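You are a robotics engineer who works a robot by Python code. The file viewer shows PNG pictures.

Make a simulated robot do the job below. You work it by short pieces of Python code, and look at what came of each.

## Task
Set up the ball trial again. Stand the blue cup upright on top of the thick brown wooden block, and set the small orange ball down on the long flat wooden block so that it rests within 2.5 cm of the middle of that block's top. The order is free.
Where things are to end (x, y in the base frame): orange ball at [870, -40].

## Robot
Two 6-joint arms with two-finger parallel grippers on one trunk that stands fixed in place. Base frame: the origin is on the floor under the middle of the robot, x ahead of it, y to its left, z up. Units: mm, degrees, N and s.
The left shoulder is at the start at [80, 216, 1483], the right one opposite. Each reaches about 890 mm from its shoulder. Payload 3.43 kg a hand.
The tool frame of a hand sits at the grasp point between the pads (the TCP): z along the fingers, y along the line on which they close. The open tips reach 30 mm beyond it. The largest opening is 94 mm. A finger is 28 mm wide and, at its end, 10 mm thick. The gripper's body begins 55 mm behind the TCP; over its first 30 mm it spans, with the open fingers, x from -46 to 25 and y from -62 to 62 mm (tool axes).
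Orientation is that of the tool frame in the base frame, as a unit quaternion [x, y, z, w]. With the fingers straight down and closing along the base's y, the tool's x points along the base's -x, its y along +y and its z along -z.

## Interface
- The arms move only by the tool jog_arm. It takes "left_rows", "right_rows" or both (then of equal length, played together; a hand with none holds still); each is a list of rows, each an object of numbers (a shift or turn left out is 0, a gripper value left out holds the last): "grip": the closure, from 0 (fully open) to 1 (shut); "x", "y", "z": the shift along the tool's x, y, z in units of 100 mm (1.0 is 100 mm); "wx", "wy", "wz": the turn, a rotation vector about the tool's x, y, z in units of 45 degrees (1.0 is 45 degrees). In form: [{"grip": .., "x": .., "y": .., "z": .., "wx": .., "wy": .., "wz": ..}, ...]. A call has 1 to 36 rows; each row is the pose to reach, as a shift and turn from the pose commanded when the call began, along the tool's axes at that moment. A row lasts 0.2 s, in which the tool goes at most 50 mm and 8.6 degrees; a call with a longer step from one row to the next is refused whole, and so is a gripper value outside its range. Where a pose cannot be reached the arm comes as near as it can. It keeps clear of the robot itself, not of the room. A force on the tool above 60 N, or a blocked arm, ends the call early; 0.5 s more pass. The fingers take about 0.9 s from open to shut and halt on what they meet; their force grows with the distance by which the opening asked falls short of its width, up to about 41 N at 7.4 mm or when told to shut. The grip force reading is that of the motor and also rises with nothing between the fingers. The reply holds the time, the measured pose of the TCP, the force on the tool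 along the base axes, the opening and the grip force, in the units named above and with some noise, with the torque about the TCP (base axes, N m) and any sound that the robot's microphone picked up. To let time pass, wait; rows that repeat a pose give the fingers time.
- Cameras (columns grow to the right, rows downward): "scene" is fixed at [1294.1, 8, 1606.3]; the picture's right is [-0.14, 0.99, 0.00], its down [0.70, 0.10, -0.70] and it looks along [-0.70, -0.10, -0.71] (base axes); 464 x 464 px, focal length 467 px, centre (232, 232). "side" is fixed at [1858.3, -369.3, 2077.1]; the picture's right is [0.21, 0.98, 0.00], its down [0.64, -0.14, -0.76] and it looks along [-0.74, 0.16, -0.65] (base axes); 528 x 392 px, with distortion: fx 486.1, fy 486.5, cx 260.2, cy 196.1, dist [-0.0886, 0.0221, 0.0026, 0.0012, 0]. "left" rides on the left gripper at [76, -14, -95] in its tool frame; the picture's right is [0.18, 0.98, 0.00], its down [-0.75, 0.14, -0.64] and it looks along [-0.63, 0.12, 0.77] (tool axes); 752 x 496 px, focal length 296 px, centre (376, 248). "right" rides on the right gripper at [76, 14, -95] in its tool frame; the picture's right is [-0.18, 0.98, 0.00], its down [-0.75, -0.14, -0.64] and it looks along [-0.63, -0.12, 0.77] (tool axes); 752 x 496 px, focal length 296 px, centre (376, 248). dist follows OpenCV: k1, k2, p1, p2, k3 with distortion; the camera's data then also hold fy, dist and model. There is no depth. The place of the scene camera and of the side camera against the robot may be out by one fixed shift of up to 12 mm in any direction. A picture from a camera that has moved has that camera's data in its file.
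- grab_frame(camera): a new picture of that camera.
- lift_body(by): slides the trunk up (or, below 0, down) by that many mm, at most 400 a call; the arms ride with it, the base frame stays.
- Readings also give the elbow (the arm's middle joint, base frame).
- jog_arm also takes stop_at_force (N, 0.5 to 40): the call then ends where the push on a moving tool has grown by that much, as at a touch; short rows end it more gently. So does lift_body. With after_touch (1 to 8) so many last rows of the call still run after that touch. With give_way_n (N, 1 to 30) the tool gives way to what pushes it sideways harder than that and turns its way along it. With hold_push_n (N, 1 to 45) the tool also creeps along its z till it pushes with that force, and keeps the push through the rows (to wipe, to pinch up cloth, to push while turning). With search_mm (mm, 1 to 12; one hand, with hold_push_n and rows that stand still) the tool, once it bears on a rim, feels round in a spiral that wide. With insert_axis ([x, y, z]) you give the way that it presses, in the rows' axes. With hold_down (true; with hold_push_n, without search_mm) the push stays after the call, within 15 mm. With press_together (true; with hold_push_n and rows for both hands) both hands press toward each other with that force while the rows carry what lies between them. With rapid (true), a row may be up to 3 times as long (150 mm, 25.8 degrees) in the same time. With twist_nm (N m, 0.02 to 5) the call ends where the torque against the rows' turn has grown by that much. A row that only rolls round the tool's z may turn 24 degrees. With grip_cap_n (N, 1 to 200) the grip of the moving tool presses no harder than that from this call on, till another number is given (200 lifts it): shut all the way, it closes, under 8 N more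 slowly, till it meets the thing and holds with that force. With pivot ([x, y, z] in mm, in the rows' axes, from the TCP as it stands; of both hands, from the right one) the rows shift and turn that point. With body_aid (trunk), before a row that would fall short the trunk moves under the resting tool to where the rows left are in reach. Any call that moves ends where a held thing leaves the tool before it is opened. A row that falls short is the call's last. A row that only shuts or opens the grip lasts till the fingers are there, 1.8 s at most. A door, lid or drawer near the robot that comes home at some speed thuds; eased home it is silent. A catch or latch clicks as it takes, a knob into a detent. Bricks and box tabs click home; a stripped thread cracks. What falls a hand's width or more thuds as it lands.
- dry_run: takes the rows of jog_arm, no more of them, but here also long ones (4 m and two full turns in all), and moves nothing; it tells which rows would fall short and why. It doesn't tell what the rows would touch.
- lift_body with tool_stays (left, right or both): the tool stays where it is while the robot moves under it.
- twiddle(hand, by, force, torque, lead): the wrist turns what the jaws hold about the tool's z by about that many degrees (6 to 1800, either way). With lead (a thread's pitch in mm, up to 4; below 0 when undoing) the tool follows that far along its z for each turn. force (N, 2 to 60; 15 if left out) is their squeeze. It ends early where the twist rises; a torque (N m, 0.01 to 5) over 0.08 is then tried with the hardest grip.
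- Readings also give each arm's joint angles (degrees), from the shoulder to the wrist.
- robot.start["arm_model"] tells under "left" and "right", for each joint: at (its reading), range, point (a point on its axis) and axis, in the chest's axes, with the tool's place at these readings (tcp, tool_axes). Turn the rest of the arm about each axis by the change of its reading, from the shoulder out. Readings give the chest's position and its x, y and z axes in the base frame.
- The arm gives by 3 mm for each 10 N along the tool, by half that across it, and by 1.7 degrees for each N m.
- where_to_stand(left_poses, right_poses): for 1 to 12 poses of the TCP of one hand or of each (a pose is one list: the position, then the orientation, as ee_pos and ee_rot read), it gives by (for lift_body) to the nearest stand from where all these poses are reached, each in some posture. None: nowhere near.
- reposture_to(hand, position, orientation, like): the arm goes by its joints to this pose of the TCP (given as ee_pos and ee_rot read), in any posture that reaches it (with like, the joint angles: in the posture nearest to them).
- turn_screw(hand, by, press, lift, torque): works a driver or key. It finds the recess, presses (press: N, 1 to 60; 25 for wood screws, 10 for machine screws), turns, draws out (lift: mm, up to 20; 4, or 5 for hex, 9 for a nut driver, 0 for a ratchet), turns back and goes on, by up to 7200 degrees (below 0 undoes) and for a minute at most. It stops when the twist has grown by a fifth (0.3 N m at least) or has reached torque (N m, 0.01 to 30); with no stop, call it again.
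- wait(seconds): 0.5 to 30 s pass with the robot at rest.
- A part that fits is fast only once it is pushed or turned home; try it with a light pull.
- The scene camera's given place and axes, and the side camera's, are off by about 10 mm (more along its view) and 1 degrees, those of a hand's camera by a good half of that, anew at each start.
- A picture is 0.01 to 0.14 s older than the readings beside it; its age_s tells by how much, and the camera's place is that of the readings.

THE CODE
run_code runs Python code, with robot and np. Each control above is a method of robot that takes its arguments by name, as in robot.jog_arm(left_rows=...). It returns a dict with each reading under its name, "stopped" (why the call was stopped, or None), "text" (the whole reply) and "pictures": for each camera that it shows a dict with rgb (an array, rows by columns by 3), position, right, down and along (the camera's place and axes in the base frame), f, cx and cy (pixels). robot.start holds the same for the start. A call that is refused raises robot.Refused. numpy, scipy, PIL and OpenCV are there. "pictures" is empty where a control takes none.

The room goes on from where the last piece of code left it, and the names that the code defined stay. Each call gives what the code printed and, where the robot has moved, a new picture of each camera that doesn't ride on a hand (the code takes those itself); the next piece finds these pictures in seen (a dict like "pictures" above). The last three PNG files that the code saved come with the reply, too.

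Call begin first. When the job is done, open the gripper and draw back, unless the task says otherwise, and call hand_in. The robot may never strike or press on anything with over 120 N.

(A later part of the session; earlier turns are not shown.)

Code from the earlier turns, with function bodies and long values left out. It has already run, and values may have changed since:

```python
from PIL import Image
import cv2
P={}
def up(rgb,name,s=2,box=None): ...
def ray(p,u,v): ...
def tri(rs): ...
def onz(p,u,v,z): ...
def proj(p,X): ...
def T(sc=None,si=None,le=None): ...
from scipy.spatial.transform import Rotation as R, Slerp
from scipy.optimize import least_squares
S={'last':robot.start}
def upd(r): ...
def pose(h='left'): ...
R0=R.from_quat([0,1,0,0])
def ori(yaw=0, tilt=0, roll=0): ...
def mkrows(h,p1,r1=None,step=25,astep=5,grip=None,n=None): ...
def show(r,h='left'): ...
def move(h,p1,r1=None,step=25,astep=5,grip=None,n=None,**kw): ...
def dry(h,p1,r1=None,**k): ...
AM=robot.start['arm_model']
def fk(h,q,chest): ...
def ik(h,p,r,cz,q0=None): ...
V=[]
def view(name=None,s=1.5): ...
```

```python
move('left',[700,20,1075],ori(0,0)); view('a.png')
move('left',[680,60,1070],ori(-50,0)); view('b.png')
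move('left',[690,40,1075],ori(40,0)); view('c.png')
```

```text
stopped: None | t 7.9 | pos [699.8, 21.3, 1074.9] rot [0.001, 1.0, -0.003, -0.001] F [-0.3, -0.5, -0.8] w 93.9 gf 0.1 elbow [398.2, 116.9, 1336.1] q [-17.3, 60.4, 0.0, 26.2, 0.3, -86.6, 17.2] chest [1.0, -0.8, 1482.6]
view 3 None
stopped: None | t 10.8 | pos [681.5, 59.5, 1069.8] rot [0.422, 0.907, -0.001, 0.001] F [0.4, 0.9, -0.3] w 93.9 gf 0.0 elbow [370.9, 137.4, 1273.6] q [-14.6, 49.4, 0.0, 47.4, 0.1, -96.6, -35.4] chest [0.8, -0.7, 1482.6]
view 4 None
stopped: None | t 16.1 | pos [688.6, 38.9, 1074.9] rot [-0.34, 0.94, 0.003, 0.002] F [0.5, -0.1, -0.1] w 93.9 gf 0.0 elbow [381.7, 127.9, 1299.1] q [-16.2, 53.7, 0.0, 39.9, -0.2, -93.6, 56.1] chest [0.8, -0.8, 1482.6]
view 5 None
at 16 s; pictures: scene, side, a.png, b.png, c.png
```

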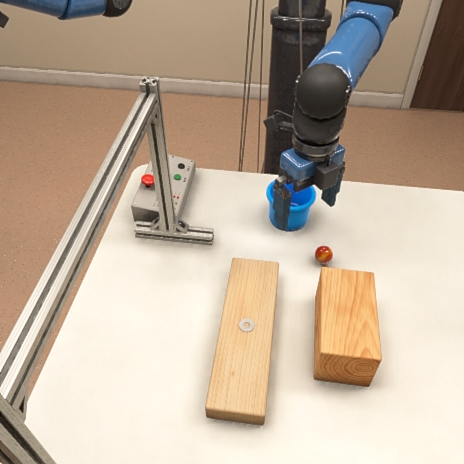

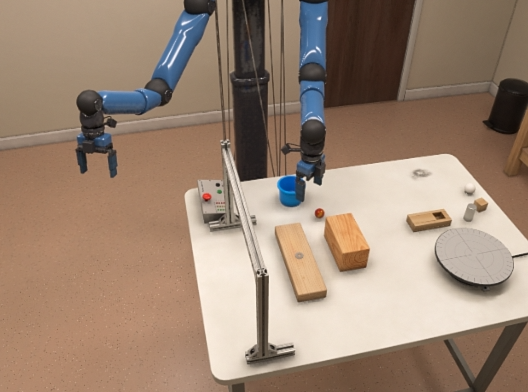

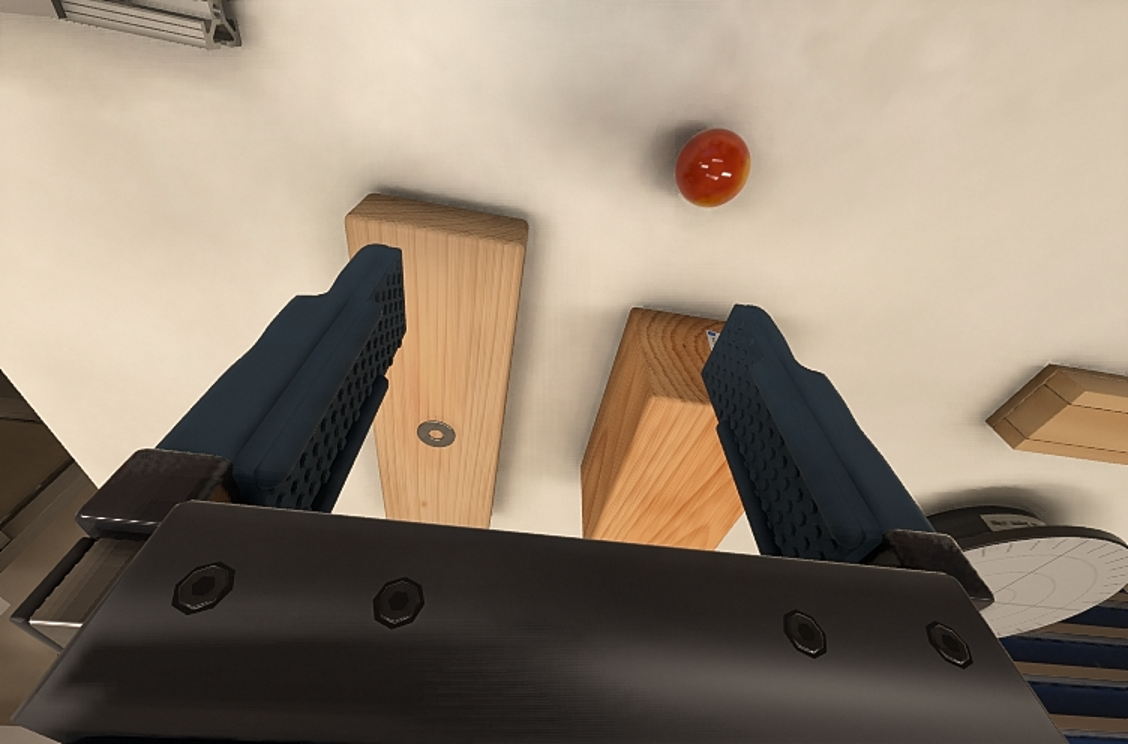

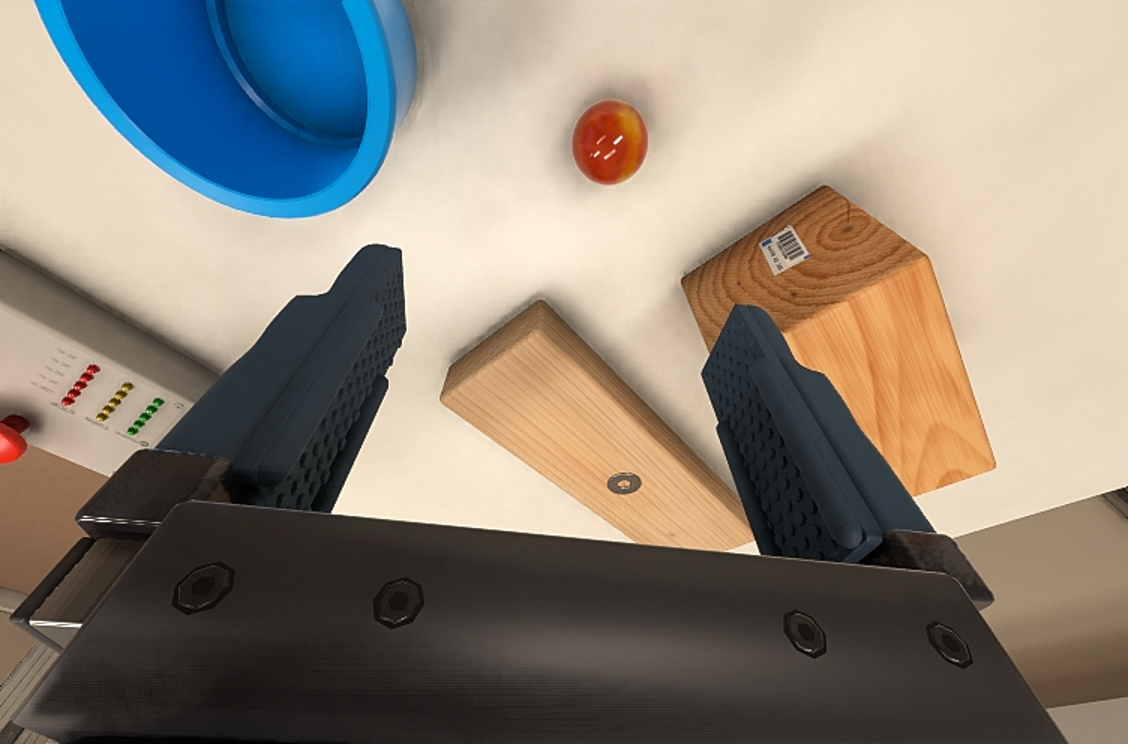

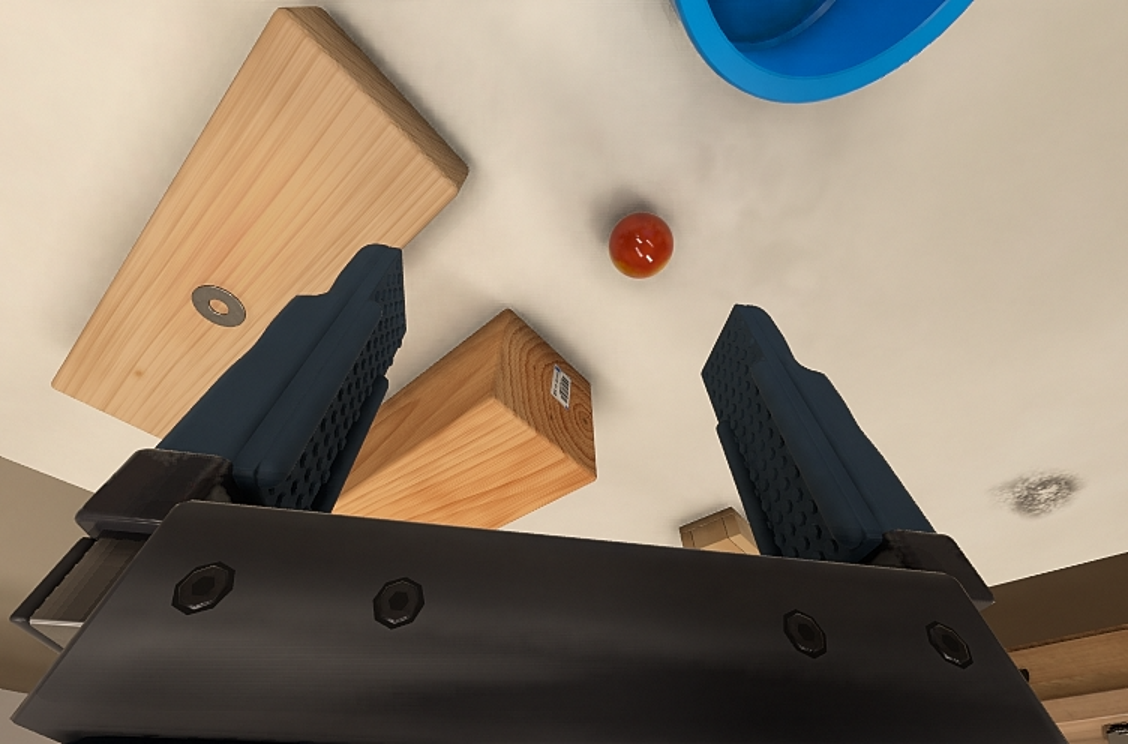

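```python
def ballfit(p,u,v,rad=45):
    rgb=p['rgb'].astype(float); H,W,_=rgb.shape
    hsv=cv2.cvtColor(p['rgb'],cv2.COLOR_RGB2HSV)
    m=((hsv[...,1]>165)&((hsv[...,0]<32)|(hsv[...,0]>170))).astype(np.uint8)
    yy,xx=np.mgrid[:H,:W]; m[(xx-u)**2+(yy-v)**2>rad**2]=0
    cs,_=cv2.findContours(m,cv2.RETR_EXTERNAL,cv2.CHAIN_APPROX_NONE)
    c=max(cs,key=cv2.contourArea)[:,0,:].astype(float)
    d=np.c_[(c[:,0]+.5-p['cx'])/p['f'],(c[:,1]+.5-p['cy'])/p['f'],np.ones(len(c))]; d/=np.linalg.norm(d,axis=1)[:,None]
    n=np.linalg.lstsq(d,np.ones(len(d)),rcond=None)[0]; ang=np.arccos(1/np.linalg.norm(n))
    return np.array([p['cx']+p['f']*n[0]/n[2],p['cy']+p['f']*n[1]/n[2]]),ang+.4/p['f']
def washerfit(p,u,v,rad=25):
    H,W,_=p['rgb'].shape
    hsv=cv2.cvtColor(p['rgb'],cv2.COLOR_RGB2HSV)
    yy,xx=np.mgrid[:H,:W]
    m=((hsv[...,2]<155)&((xx-u)**2+(yy-v)**2<rad**2)&(p['rgb'][...,0]>p['rgb'][...,2])).astype(np.uint8)
    cs,_=cv2.findContours(m,cv2.RETR_EXTERNAL,cv2.CHAIN_APPROX_NONE)
    c=max(cs,key=cv2.contourArea); e=cv2.fitEllipse(cv2.convexHull(c))
    return np.array(e[0])+.5,e[1]
bpx={0:(368,92),1:(537,230),2:(571,291),3:(712,167),4:(610,142),5:(641,245)}
wpx={0:(224,332),2:(404,483),3:(436,433),4:(624,483),5:(219,305)}
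OBS=[];BA={}
for i,(u,v) in bpx.items():
    c,a=ballfit(V[i],u/1.5,v/1.5); BA[i]=a; OBS.append(('ball',i,c,1.)); print('ball',i,(c*1.5).round(1),np.degrees(a).round(2))
for i,(u,v) in wpx.items():
    c,a=washerfit(V[i],u/1.5,v/1.5,22 if i==5 else 15); OBS.append(('washer',i,c,1.)); print('w',i,(c*1.5).round(1),a)
man={'thickTNR':{0:(328,274),1:(491,411),2:(538,461),3:(651,397),5:(495,397)},
'thickTNL':{0:(466,292),1:(626,427),2:(666,467),4:(929,258),5:(595,477)},
'thickBNL':{0:(483,241),1:(615,349),2:(649,386),4:(826,184),5:(590,383)},
'thickBNR':{0:(372,222),1:(505,334),2:(544,379),3:(632,307),4:(681,280),5:(508,308)},
'thickTFL':{0:(459,453),4:(996,467)},
'knot':{3:(423,503),5:(138,373)},
'flatTNR':{0:(82,130),1:(246,269),3:(346,217),4:(441,399),5:(279,8)},
'flatBNL':{0:(258,142),2:(450,327),3:(528,221),4:(541,299),5:(468,168)}}
for k,d in man.items():
    for i,(u,v) in d.items(): OBS.append((k,i,np.array([u,v])/1.5,.4))
def corr(p,x):
    M=np.array([p['right'],p['down'],p['along']]).T
    M2=M@R.from_rotvec(x[3:6],degrees=True).as_matrix()
    q=dict(p); q['position']=p['position']+M@x[:3]; q['right'],q['down'],q['along']=M2.T
    return q
def bundle():
    names=sorted({o[0] for o in OBS})
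    X0=[tri([ray(V[i],*c) for n,i,c,w in OBS if n==k])[0] for k in names]
    def f(x):
        C={i:corr(V[i],x) for i in {o[1] for o in OBS}}; X=dict(zip(names,x[6:].reshape(-1,3)))
        return np.r_[np.concatenate([(proj(C[i],X[n])-c)*w/.5 for n,i,c,w in OBS]),x[:3]/4,x[3:6]/.5]
    s=least_squares(f,np.r_[np.zeros(6),np.ravel(X0)])
    sd=np.sqrt(np.diag(np.linalg.inv(s.jac.T@s.jac)))
    print('cam',s.x[:6].round(2),sd[:6].round(2),'rms',np.sqrt(np.mean(s.fun**2)).round(2))
    X=dict(zip(names,s.x[6:].reshape(-1,3)))
    for j,k in enumerate(names): print(k,X[k].round(1),sd[6+3*j:9+3*j].round(1),'raw',X0[j])
    return s.x[:6],X
CX,X=bundle()
print([round(np.linalg.norm(X['ball']-corr(V[i],CX)['position'])*np.sin(a),1) for i,a in BA.items()])
```

```text
ball 0 [369.   94.7] 2.68
ball 1 [537.6 231.7] 3.26
ball 2 [571.5 293.1] 3.11
ball 3 [712.2 169.3] 3.76
ball 4 [610.2 144.1] 4.01
ball 5 [640.9 246.3] 3.63
w 0 [224.  332.9] (14.947927474975586, 25.331701278686523)
w 2 [404.5 484. ] (11.9160737991333, 20.336759567260742)
w 3 [436.2 434. ] (17.06791877746582, 25.899768829345703)
w 4 [624.2 483.6] (14.343575477600098, 22.59551429748535)
w 5 [218.8 305.9] (23.114381790161133, 39.01306915283203)
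cam [-0.71  4.33  3.98  0.31 -0.04 -0.05] [0.79 2.63 3.06 0.15 0.17 0.1 ] rms 0.74
ball [675.8  89.6 939.9] [0.3 0.3 4.1] raw [672.7  90.3 937.6]
flatBNL [724.3   3.6 921.6] [0.9 0.6 4.5] raw [722.4   3.  917.8]
flatTNR [726.  -83.4 954.6] [1.  1.  4.4] raw [724.7 -86.9 949.2]
knot [958.5 -48.9 959. ] [21.5  2.8 14.8] raw [986.5 -54.9 939.2]
thickBNL [766.9 164.8 922. ] [1.5 0.9 4.6] raw [764.9 166.  920.4]
thickBNR [767.8  77.7 922.5] [1.2 0.6 4.5] raw [766.   78.1 920. ]
thickTFL [ 932.1  166.1 1006.7] [5.  1.2 4.9] raw [ 919.9  167.7 1013.3]
thickTNL [ 767.9  164.9 1006.5] [1.2 0.7 4.2] raw [ 765.1  165.9 1005.4]
thickTNR [ 767.3   77.6 1007.8] [1.1 0.6 4.2] raw [ 764.5   77.1 1006.9]
washer [871.1 -38.5 959. ] [1.  0.5 4.2] raw [871.2 -39.9 956.7]
[np.float64(16.4), np.float64(16.2), np.float64(16.1), np.float64(16.3), np.float64(16.2), np.float64(16.2)]
at 16 s; pictures: none, as the robot has not moved
```

```python
move('left',[620,110,1100],ori(-15,25)); view('a.png')
move('left',[600,90,1085],ori(-20,42)); view('b.png')
move('left',[650,60,1090],R.from_euler('x',-28,degrees=True)*ori(-10,10)); view('c.png')
for i in (6,7,8):
    C=corr(V[i],CX); print(i,{k:(proj(C,v)*1.5).round() for k,v in X.items()})
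```

```text
stopped: None | t 19.5 | pos [619.4, 110.0, 1099.5] rot [0.126, 0.968, -0.029, 0.216] F [0.1, -0.8, 0.3] w 93.9 gf 0.2 elbow [247.2, 185.5, 1159.9] q [-10.3, 21.8, 0.0, 98.1, 2.0, -94.8, -3.9] chest [0.5, -0.5, 1482.6]
view 6 None
stopped: None | t 21.0 | pos [599.9, 90.4, 1086.2] rot [0.162, 0.919, -0.064, 0.354] F [0.5, -1.3, -1.2] w 93.9 gf 0.1 elbow [176.4, 198.3, 1131.6] q [-11.4, 9.5, 0.0, 106.6, 6.0, -74.4, -7.9] chest [0.5, -0.6, 1482.6]
view 7 None
stopped: None | t 23.3 | pos [651.7, 59.3, 1089.8] rot [0.063, 0.962, -0.246, 0.105] F [-0.2, 0.5, -0.9] w 93.9 gf 0.1 elbow [304.4, 192.1, 1195.3] q [-6.0, 32.5, 0.0, 76.5, 27.8, -94.0, 4.2] chest [1.1, -0.8, 1482.6]
view 8 None
6 {'ball': array([560., 141.]), 'flatBNL': array([444., 191.]), 'flatTNR': array([311., 230.]), 'knot': array([462., 381.]), 'thickBNL': array([677., 235.]), 'thickBNR': array([558., 237.]), 'thickTFL': array([658., 422.]), 'thickTNL': array([681., 336.]), 'thickTNR': array([547., 335.]), 'washer': array([445., 343.])}
7 {'ball': array([635.,  90.]), 'flatBNL': array([506., 132.]), 'flatTNR': array([378., 182.]), 'knot': array([526., 303.]), 'thickBNL': array([763., 170.]), 'thickBNR': array([627., 174.]), 'thickTFL': array([721., 353.]), 'thickTNL': array([755., 296.]), 'thickTNR': array([614., 291.]), 'washer': array([510., 275.])}
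8 {'ball': array([773., 214.]), 'flatBNL': array([617., 234.]), 'flatTNR': array([478., 224.]), 'knot': array([533., 437.]), 'thickBNL': array([851., 372.]), 'thickBNR': array([710., 324.]), 'thickTFL': array([733., 582.]), 'thickTNL': array([829., 485.]), 'thickTNR': array([664., 415.]), 'washer': array([539., 389.])}
at 23 s; pictures: scene, side, a.png, b.png, c.png
```

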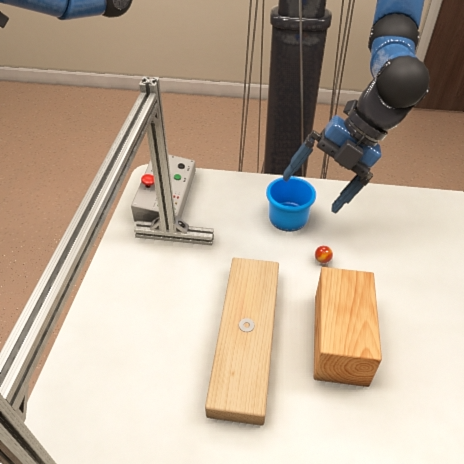

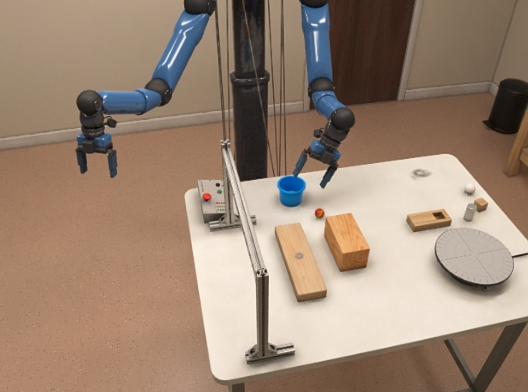

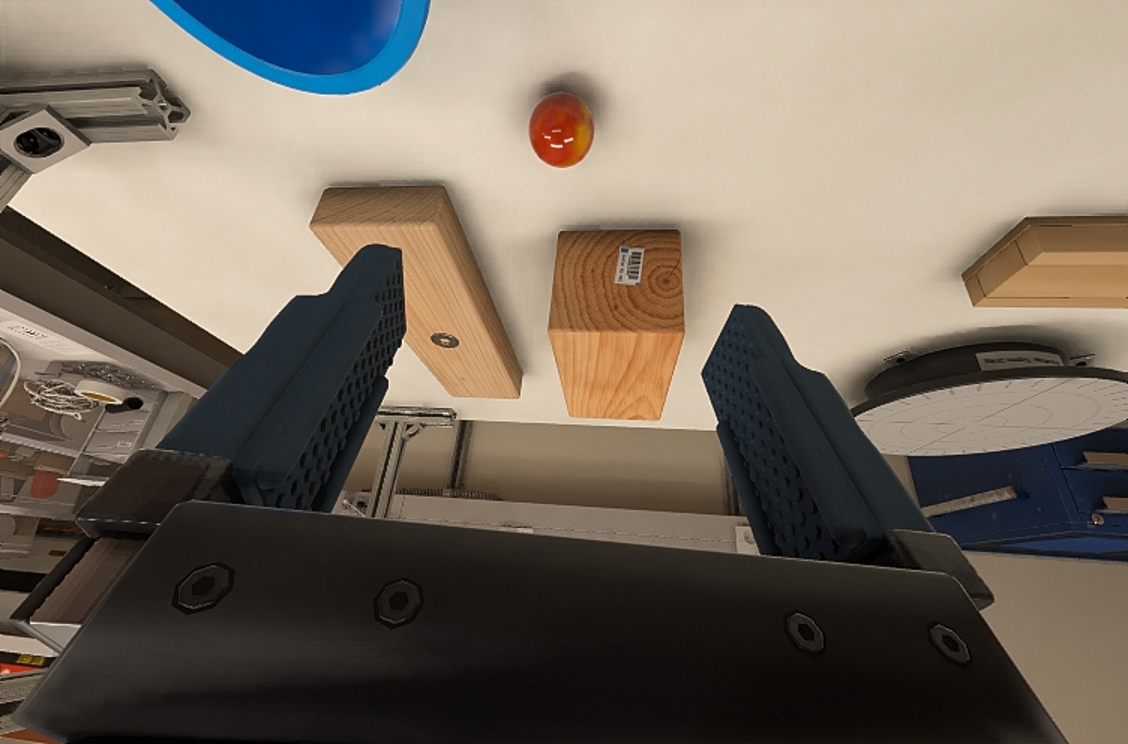

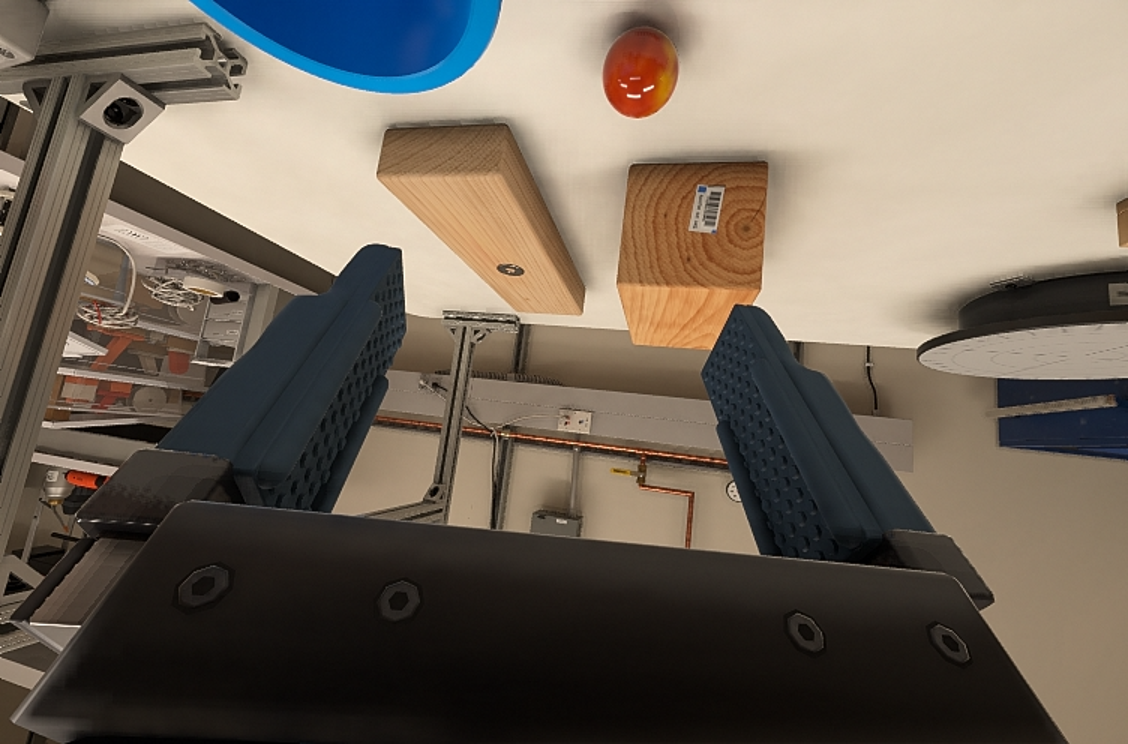

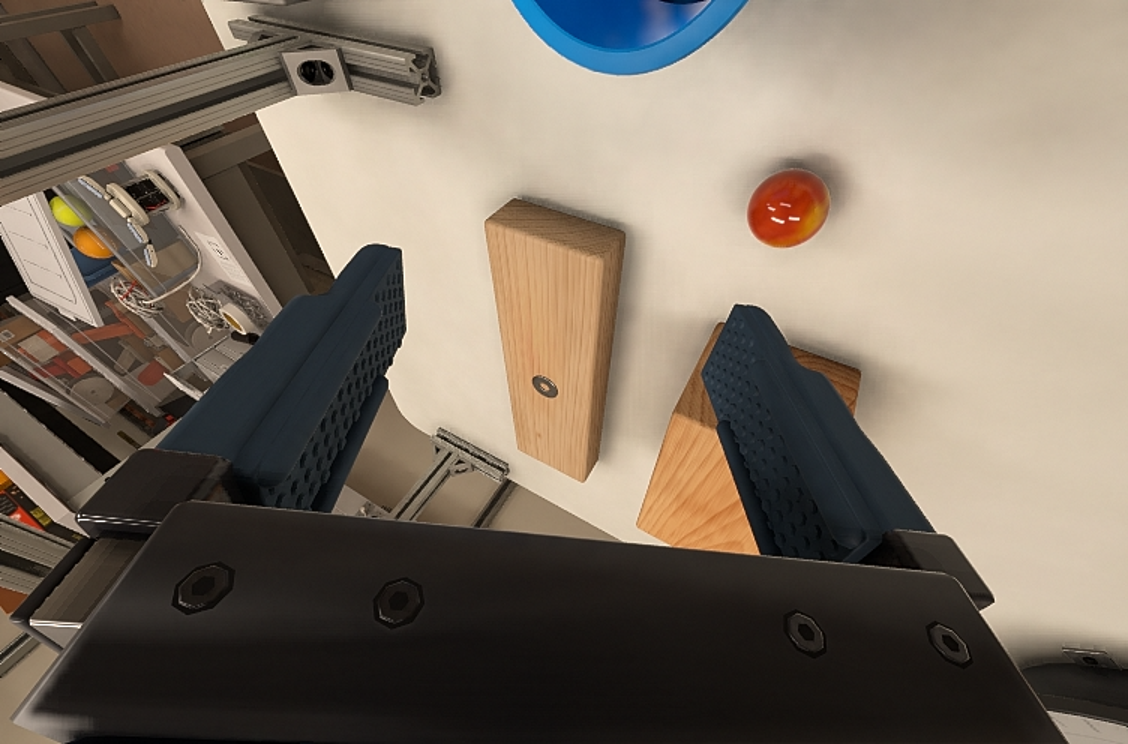

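```python
for i,(u,v) in {6:(561,130),7:(640,73),8:(789,208)}.items():
    c,a=ballfit(V[i],u/1.5,v/1.5); BA[i]=a; OBS.append(('ball',i,c,1.)); print('ball',i,(c*1.5).round(1),np.degrees(a).round(2))
for i,(u,v) in {6:(444,341),7:(510,270),8:(544,386)}.items():
    c,a=washerfit(V[i],u/1.5,v/1.5,12); OBS.append(('washer',i,c,1.)); print('w',i,(c*1.5).round(1),a)
man={'thickTNR':{6:(549,331),7:(617,285),8:(672,414)},
'thickTNL':{6:(685,332),7:(760,290)},
'thickBNL':{6:(680,230),7:(767,162),8:(861,371)},
'thickBNR':{6:(559,231),7:(630,164),8:(719,323)},
'thickTFL':{6:(660,420)},
'thickTFR':{6:(569,417),7:(633,345),8:(637,525)},
'knot':{8:(538,436)},
'flatTNR':{6:(310,226),7:(377,176),8:(486,221)},
'flatBNL':{6:(443,185),7:(508,123),8:(625,232)}}
for k,d in man.items():
    for i,(u,v) in d.items(): OBS.append((k,i,np.array([u,v])/1.5,.4))
CX,X=bundle()
print([round(float(np.linalg.norm(X['ball']-corr(V[i],CX)['position'])*np.sin(a)),1) for i,a in BA.items()])
for n,i,c,w in OBS:
    if w==1: print(n,i,(proj(corr(V[i],CX),X[n])-c).round(1),end='; ')
```

```text
ball 6 [561.5 133.5] 3.47
ball 7 [640.2  77.5] 3.71
ball 8 [786.6 211.2] 3.76
w 6 [444.7 340.5] (9.152170181274414, 18.656814575195312)
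w 7 [510.7 269.8] (7.226937294006348, 18.331878662109375)
w 8 [545.2 386.7] (11.067980766296387, 19.249265670776367)
cam [-0.85 -1.84 11.03  0.25 -0.11  0.04] [0.66 0.62 0.46 0.13 0.13 0.07] rms 0.75
ball [675.8  89.5 931. ] [0.3 0.3 0.5] raw [673.4  91.5 932.4]
flatBNL [724.2   3.4 912.6] [0.8 0.6 1.3] raw [724.    2.7 912.3]
flatTNR [725.5 -83.2 946.1] [0.8 0.8 1.2] raw [726.2 -88.  945.5]
knot [959.  -49.7 949.3] [7.1 1.4 4.6] raw [983.7 -54.6 941. ]
thickBNL [766.8 164.2 913.3] [1.2 0.7 1.5] raw [767.2 168.4 914.4]
thickBNR [768.1  77.3 912.7] [1.1 0.5 1.4] raw [768.9  79.  913.7]
thickTFL [932.4 165.6 997.4] [4.6 1.1 2.5] raw [ 927.5  168.7 1007. ]
thickTFR [ 914.    79.2 1004. ] [11.8  1.4  4.3] raw [ 918.9   82.9 1006.8]
thickTNL [767.9 164.5 997.5] [1.1 0.6 1. ] raw [ 767.7  167.9 1001.4]
thickTNR [767.3  77.2 998.8] [0.9 0.5 0.9] raw [ 767.5   78.7 1002.4]
washer [870.9 -39.1 949.7] [0.8 0.4 0.9] raw [875.9 -41.1 951.3]
[16.3, 16.2, 16.1, 16.2, 16.2, 16.2, 16.3, 16.3, 16.2]
ball 0 [-0.1 -0.1]; ball 1 [ 0.8 -0.1]; ball 2 [-0.  -1.1]; ball 3 [ 1.4 -0.7]; ball 4 [0.5 1.1]; ball 5 [-0.6  0.6]; washer 0 [0.1 0.1]; washer 2 [-0.1 -0.6]; washer 3 [ 0.1 -0.5]; washer 4 [0.3 0.3]; washer 5 [ 0.1 -0.1]; ball 6 [-0.2  0.3]; ball 7 [-0.4 -0.9]; ball 8 [-0.8  0.5]; washer 6 [0. 0.]; washer 7 [-0.2 -0.2]; washer 8 [-0.6  0.9];
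at 23 s; pictures: none, as the robot has not moved
```

```python
# camera-in-tool from view 0 (tool pose of start)
tp0=np.array(robot.start['left_ee_pos']); tr0=R.from_quat(robot.start['left_ee_rot'])
Cn=P['left']; C0=corr(Cn,CX)
CT=dict(C0); CT['position']=tr0.inv().apply(C0['position']-tp0)
for k in('right','down','along'): CT[k]=tr0.inv().apply(C0[k])
print('cam in tool',CT['position'].round(1))
def ony(u,v,y):
    o,d=ray(CT,u/1.5,v/1.5); return (o+d*(y-o[1])/d[1]).round(1)
for nm,(u,v,y) in dict(a=(402,249,-47),b=(406,330,-47),b2=(387,377,-47),c=(735,305,47),d=(702,372,47),d2=(718,423,47)).items(): print(nm,ony(u,v,y))
# cup outline fit
def bluemask(p):
    hsv=cv2.cvtColor(p['rgb'],cv2.COLOR_RGB2HSV)
    return ((hsv[...,0]>92)&(hsv[...,0]<115)&(hsv[...,1]>150)&(hsv[...,2]>150)).astype(np.uint8)
pts={}
for i in (1,2,4,5,6,7,8):
    m=bluemask(V[i]); m[170:]=0
    cs,_=cv2.findContours(m,cv2.RETR_EXTERNAL,cv2.CHAIN_APPROX_NONE)
    c=np.vstack([c for c in cs if len(c)>60]); mm=np.zeros_like(m); cv2.fillConvexPoly(mm,cv2.convexHull(c),1)
    c=cv2.findContours(mm,cv2.RETR_EXTERNAL,cv2.CHAIN_APPROX_NONE)[0][0][:,0,:]+.5
    c=c[c[:,1]>8]
    if i==4: c=c[(c[:,0]<250)]
    pts[i]=c[::4]
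rays=[ray(corr(V[i],CX),*q) for i in pts for q in pts[i]]
O=np.array([r[0] for r in rays]);D=np.array([r[1] for r in rays])
def f(x):
    Q=O+D*((x[2]-O[:,2])/D[:,2])[:,None]; return np.hypot(Q[:,0]-x[0],Q[:,1]-x[1])-x[3]
s=least_squares(f,[570,23,985,48],loss='soft_l1',f_scale=.5); print('rim',s.x.round(1),np.std(s.fun).round(2)); RIM=s.x
C=corr(V[2],CX)
for q in [(296,30),(310,110),(380,196),(440,212),(500,180),(530,100)]:
    Q=onz(C,q[0]/1.5,q[1]/1.5,RIM[2]+1); print('inner r',np.hypot(*(Q[:2]-RIM[:2])).round(1))
for q in [(366,50),(385,120),(450,163),(490,160)]:
    Q=onz(C,q[0]/1.5,q[1]/1.5,919); print('floor r',np.hypot(*(Q[:2]-RIM[:2])).round(1))
move('left',[672,90,1030],ori(-12,0)); view('a.png')
```

```text
cam in tool [ 72.4 -14.3 -85.6]
a [ 16.1 -47.   24.3]
b [ -9.9 -47.   24.2]
b2 [-12.3 -47.    5.3]
c [15.1 47.  26.3]
d [-10.5  47.   26. ]
d2 [-11.8  47.    4.4]
rim [566.1  15.3 987.2  50.1] 0.43
inner r 43.6
inner r 41.9
inner r 42.8
inner r 43.3
inner r 42.5
inner r 45.2
floor r 40.9
floor r 42.2
floor r 41.0
floor r 42.3
stopped: None | t 25.5 | pos [671.0, 91.3, 1028.8] rot [0.105, 0.994, -0.002, -0.003] F [-0.4, 0.1, -1.1] w 93.9 gf 0.1 elbow [357.6, 155.3, 1256.0] q [-11.9, 45.7, 0.0, 47.0, 0.2, -92.9, -0.1] chest [1.1, -0.8, 1482.6]
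view 9 None
at 26 s; pictures: scene, side, a.png
```

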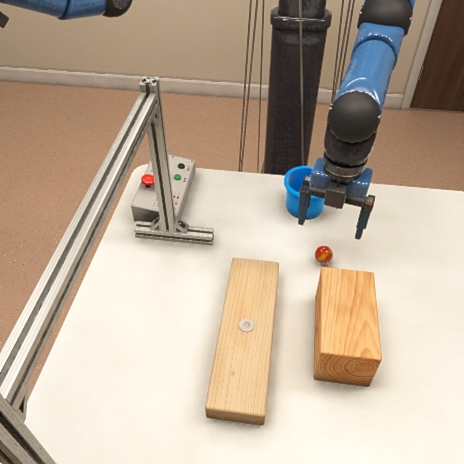

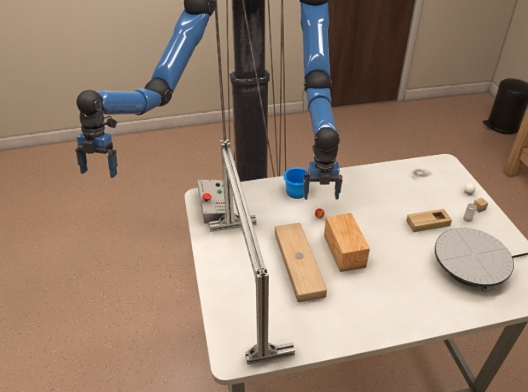

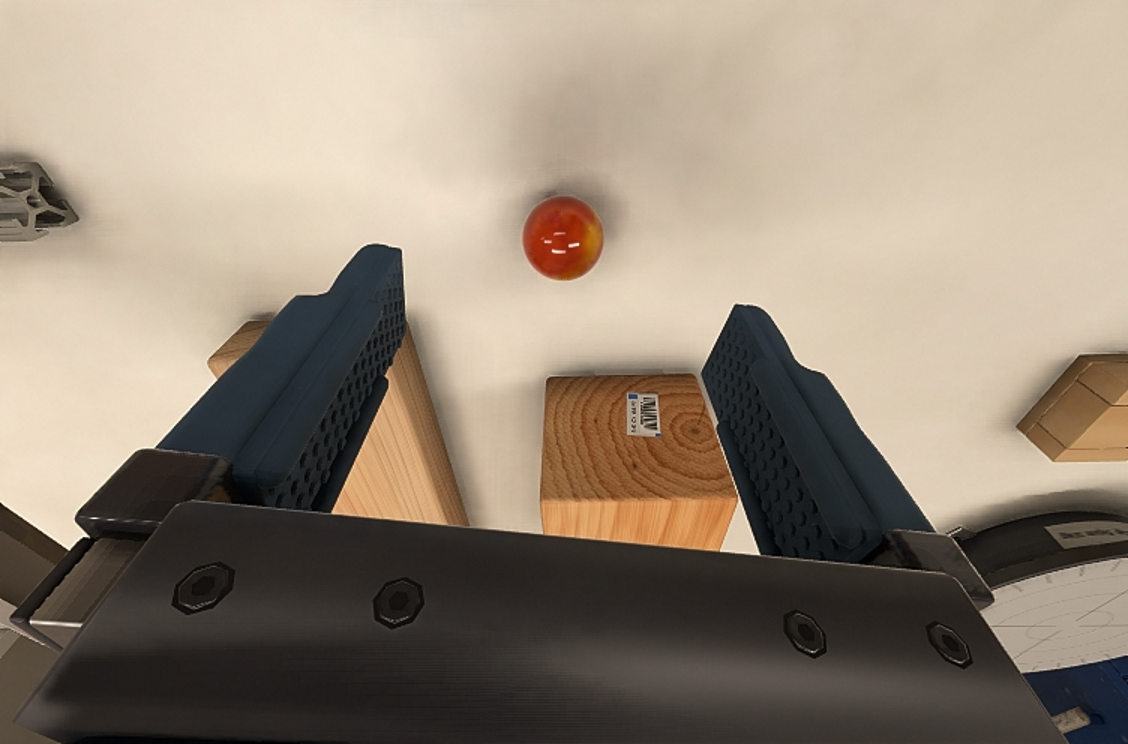

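```python
print(S['last']['text'])
r=upd(robot.wait(seconds=1.5)); show(r); print(r['text'])
sc=robot.grab_frame(camera='scene')['pictures']['scene']; si=robot.grab_frame(camera='side')['pictures']['side']
Image.fromarray(np.hstack([P['scene']['rgb'][130:290,230:390],sc['rgb'][130:290,230:390]])).resize((1440,720),Image.BICUBIC).save('a.png')
Image.fromarray(np.hstack([P['side']['rgb'][130:250,250:370],si['rgb'][130:250,250:370]])).resize((1440,720),Image.BICUBIC).save('b.png')
```

```text
time_s: 25.5
left_ee_pos: [671.0, 91.3, 1028.8]
left_ee_rot: [0.105, 0.994, -0.002, -0.003]
left_ft_force: [-0.4, 0.1, -1.1]
left_torque: [-0.05, -0.01, 0.0]
left_gripper_width: 93.9
left_gripper_force: 0.1
left_joint angles: [-11.9, 45.7, 0.0, 47.0, 0.2, -92.9, -0.1]
left_elbow: [357.6, 155.3, 1256.0]
right_ee_pos: [559.9, -621.0, 1169.5]
right_ee_rot: [0.214, 0.971, -0.019, 0.101]
right_ft_force: [0.1, 0.2, -0.1]
right_torque: [0.0, 0.0, -0.01]
right_gripper_width: 94.4
right_gripper_force: 0.2
right_joint angles: [41.2, 46.2, 0.0, 71.0, 3.7, -105.8, -14.9]
right_elbow: [295.1, -407.7, 1258.7]
left joints allow a turn about the tool's z of: [170.0, -170.0]
trunk travel left (down, up): [-814.0, 26.0]
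chest position: [1.1, -0.8, 1482.6]
chest axes: [[1.0, 0.0, -0.0005], [0.0, 1.0, 0.0002], [0.0005, -0.0002, 1.0]]
stopped: None | t 27.1 | pos [670.6, 91.2, 1029.1] rot [0.105, 0.994, -0.002, -0.002] F [-0.4, -0.1, 0.2] w 93.9 gf 0.1 elbow [357.6, 155.3, 1256.0] q [-11.9, 45.6, 0.0, 47.1, 0.2, -92.9, -0.1] chest [0.7, -0.7, 1482.6]
time_s: 27.1
left_ee_pos: [670.6, 91.2, 1029.1]
left_ee_rot: [0.105, 0.994, -0.002, -0.002]
left_ft_force: [-0.4, -0.1, 0.2]
left_mean force: [-0.23, 0.18, -0.08]
left_torque: [-0.02, -0.02, -0.04]
left_gripper_width: 93.9
left_gripper_force: 0.1
left_joint angles: [-11.9, 45.6, 0.0, 47.1, 0.2, -92.9, -0.1]
left_elbow: [357.6, 155.3, 1256.0]
right_ee_pos: [559.6, -620.9, 1169.8]
right_ee_rot: [0.214, 0.971, -0.019, 0.101]
right_ft_force: [0.0, 0.0, -0.7]
right_mean force: [0.09, 0.03, 0.14]
right_torque: [0.01, -0.02, 0.0]
right_gripper_width: 94.4
right_gripper_force: 0.2
right_joint angles: [41.2, 46.3, 0.0, 71.0, 3.7, -105.8, -14.9]
right_elbow: [295.1, -407.7, 1258.7]
trunk travel left (down, up): [-814.0, 26.0]
chest position: [0.7, -0.7, 1482.6]
chest axes: [[1.0, 0.0, -0.0003], [0.0, 1.0, 0.0001], [0.0003, -0.0001, 1.0]]
at 27 s; pictures: scene, side, a.png, b.png
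```

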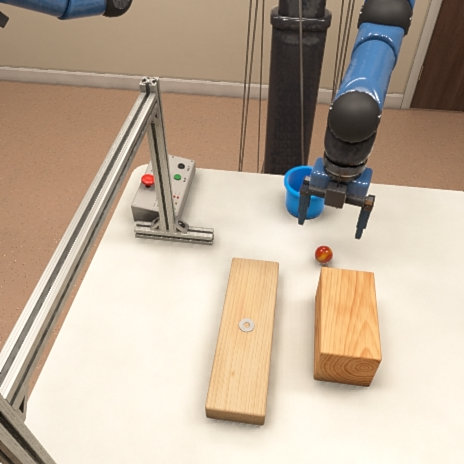

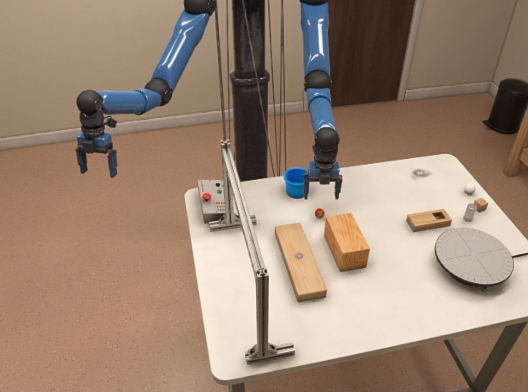

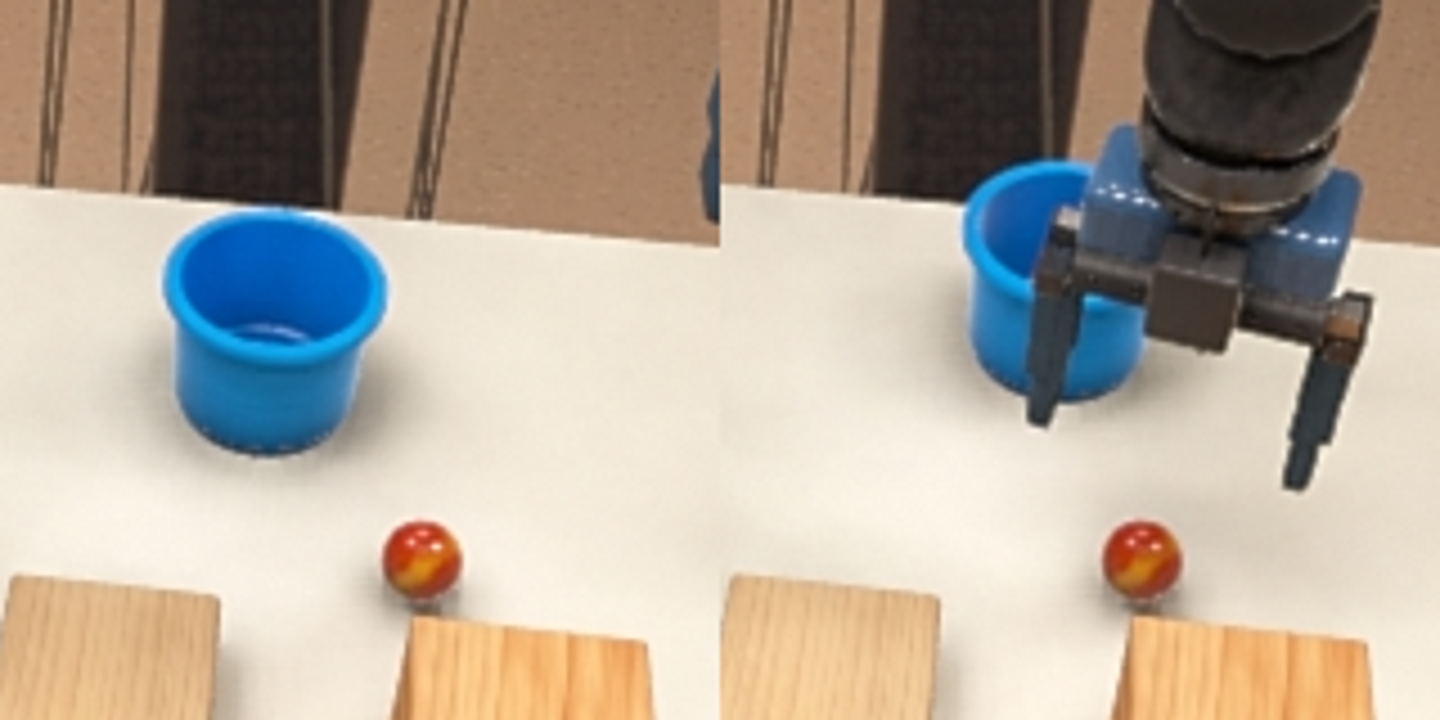

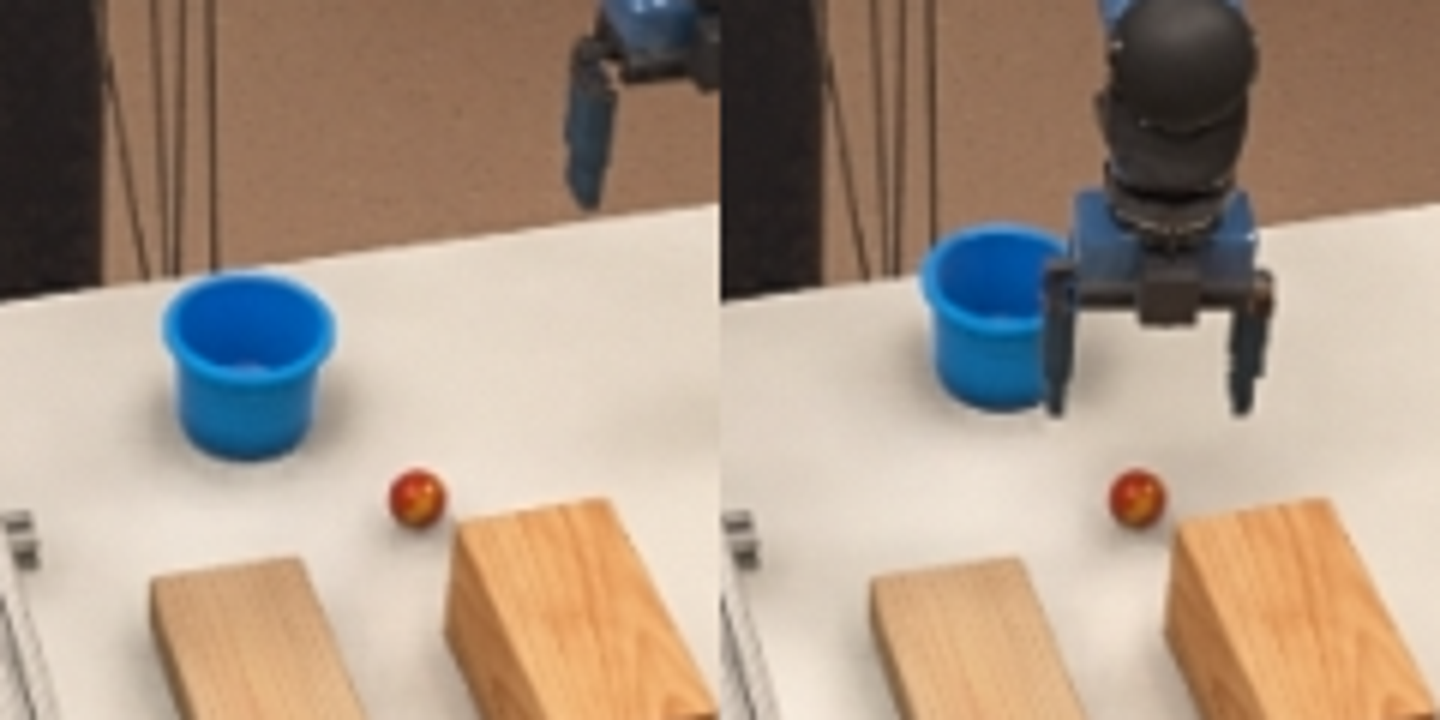

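```python
def ball_in_tool(p,u,v,rad=60,Rb=16.25):
    c,a=ballfit(p,u,v,rad); o,d=ray(CT,*c); return (o+d*Rb/np.sin(a)).round(1),c.round(1),np.degrees(a).round(2)
b,c,a=ball_in_tool(V[9],563/1.5,238/1.5); p,r=pose(); print(b,p+r.apply(b))
r=upd(robot.lift_body(by=-90,tool_stays='left')); show(r); show(r,'right')
OB=ori(-12,0); tgt=X['ball']-OB.apply([4,0,21.5]); print(tgt)
move('left',tgt+[0,0,35],OB,step=15,grip=0.36)
p=view('a.png'); q=proj(corr(p,CX),X['ball']); b,c,a=ball_in_tool(p,*q); pp,r=pose(); print(q,c,b,pp+r.apply(b))
```

```text
[-4.6 -0.3 97.6] [674.60631128  89.59809893 931.48651024]
stopped: None | t 29.1 | pos [670.5, 90.8, 1028.8] rot [0.105, 0.994, -0.002, -0.002] F [-0.4, 0.5, -0.1] w 93.9 gf 0.1 elbow [365.4, 157.7, 1174.6] q [-11.9, 46.9, 0.0, 60.5, 0.2, -107.5, -0.1] chest [0.2, 0.1, 1395.8]
stopped: None | t 29.1 | pos [559.2, -620.6, 1081.3] rot [0.214, 0.971, -0.02, 0.102] F [1.3, -0.2, -0.4] w 94.4 gf 0.1 elbow [295.4, -406.0, 1172.0] q [41.3, 46.1, 0.0, 70.9, 3.7, -105.5, -15.0] chest [0.2, 0.1, 1395.8]
[679.74841461  88.70430765 952.49295012]
stopped: None | t 30.5 | pos [678.7, 88.3, 984.8] rot [0.104, 0.995, 0.0, 0.002] F [-0.7, -0.5, -1.2] w 60.0 gf 0.1 elbow [367.2, 154.2, 1178.7] q [-11.9, 47.7, 0.0, 51.3, 0.0, -98.8, -0.1] chest [0.4, -0.0, 1395.7]
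view 10 None
[380.20678534 175.56450515] [378.9 174.5] [ 4.6 -0.2 57.9] [674.38835034  89.03146891 926.88208714]
at 30 s; pictures: scene, side, a.png
```

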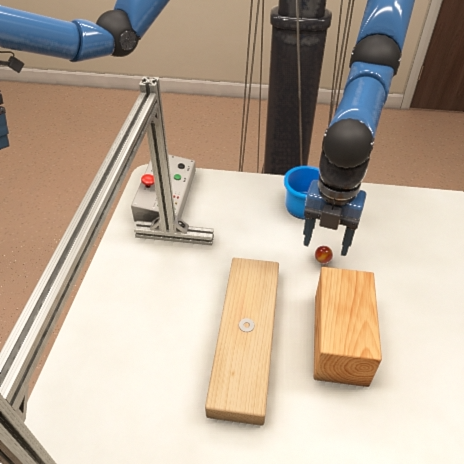

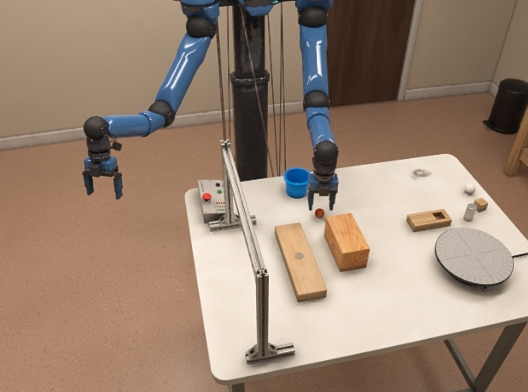

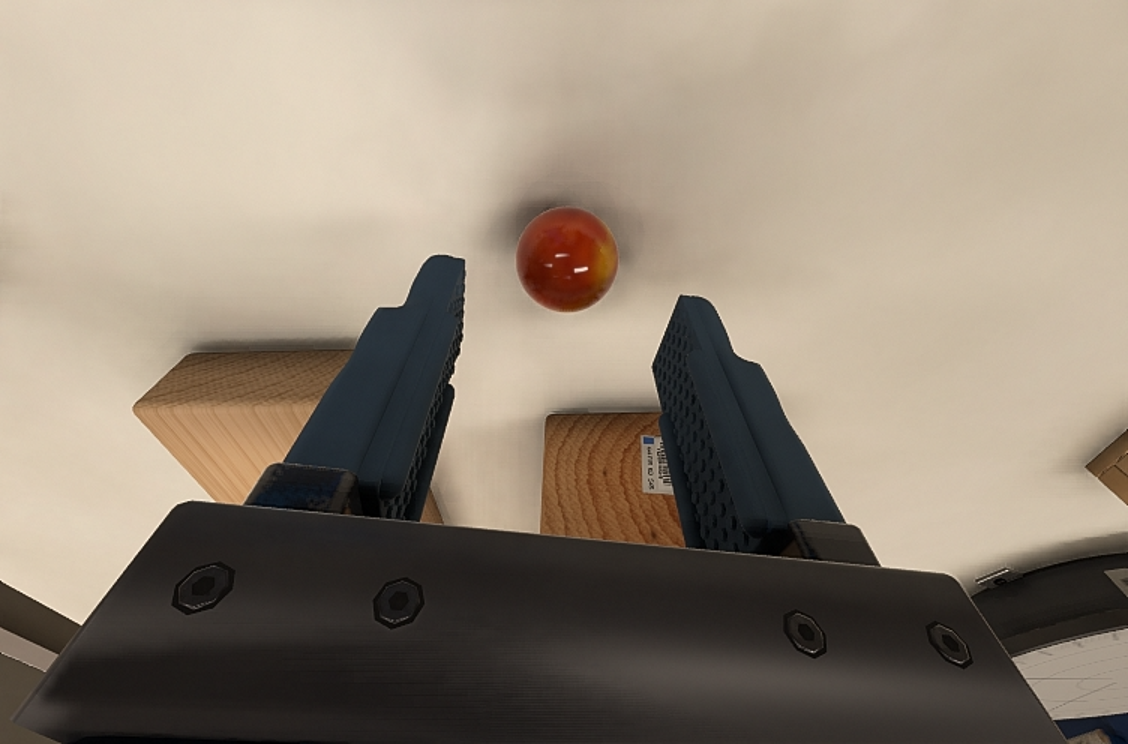

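```python
def tipt(a,b,dy):
    o1,d1=ray(CT,a[0]/1.5,a[1]/1.5);o2,d2=ray(CT,b[0]/1.5,b[1]/1.5); return tri([(o1,d1),(o2-np.array([0,dy,0]),d2)])
print(tipt((402,249),(465,260),16.95),tipt((735,305),(681,296),-16.95),tipt((702,372),(652,367),-16.95))
tgt=np.array([678.6,88.7,952.0])
move('left',tgt,OB,step=6,grip=0.48,stop_at_force=5)
p=view('a.png'); q=proj(corr(p,CX),X['ball']); b,c,a=ball_in_tool(p,*q); pp,r=pose(); print(q,c,b,pp+r.apply(b), r.inv().apply(X['ball']-pp))
```

```text
(array([ 14. , -48.2,  28.2]), [0.0, 0.0]) (array([13.6, 48.6, 29.2]), [0.0, 0.0]) (array([-10.8,  47. ,  25.8]), [0.4, 0.4])
stopped: None | t 32.4 | pos [679.4, 89.7, 954.9] rot [0.104, 0.995, 0.004, 0.002] F [0.1, -0.7, -0.3] w 49.0 gf 0.1 elbow [369.3, 154.6, 1180.4] q [-12.0, 47.9, 0.0, 45.2, -0.4, -93.1, 0.0] chest [0.4, 0.1, 1395.7]
view 11 None
[380.17255086 206.92698371] [378.4 208.2] [ 2.9 -0.3 27.7] [676.63384996  90.21499669 927.18947506] [ 3.52838374 -1.09751823 23.88772187]
at 32 s; pictures: scene, side, a.png
```

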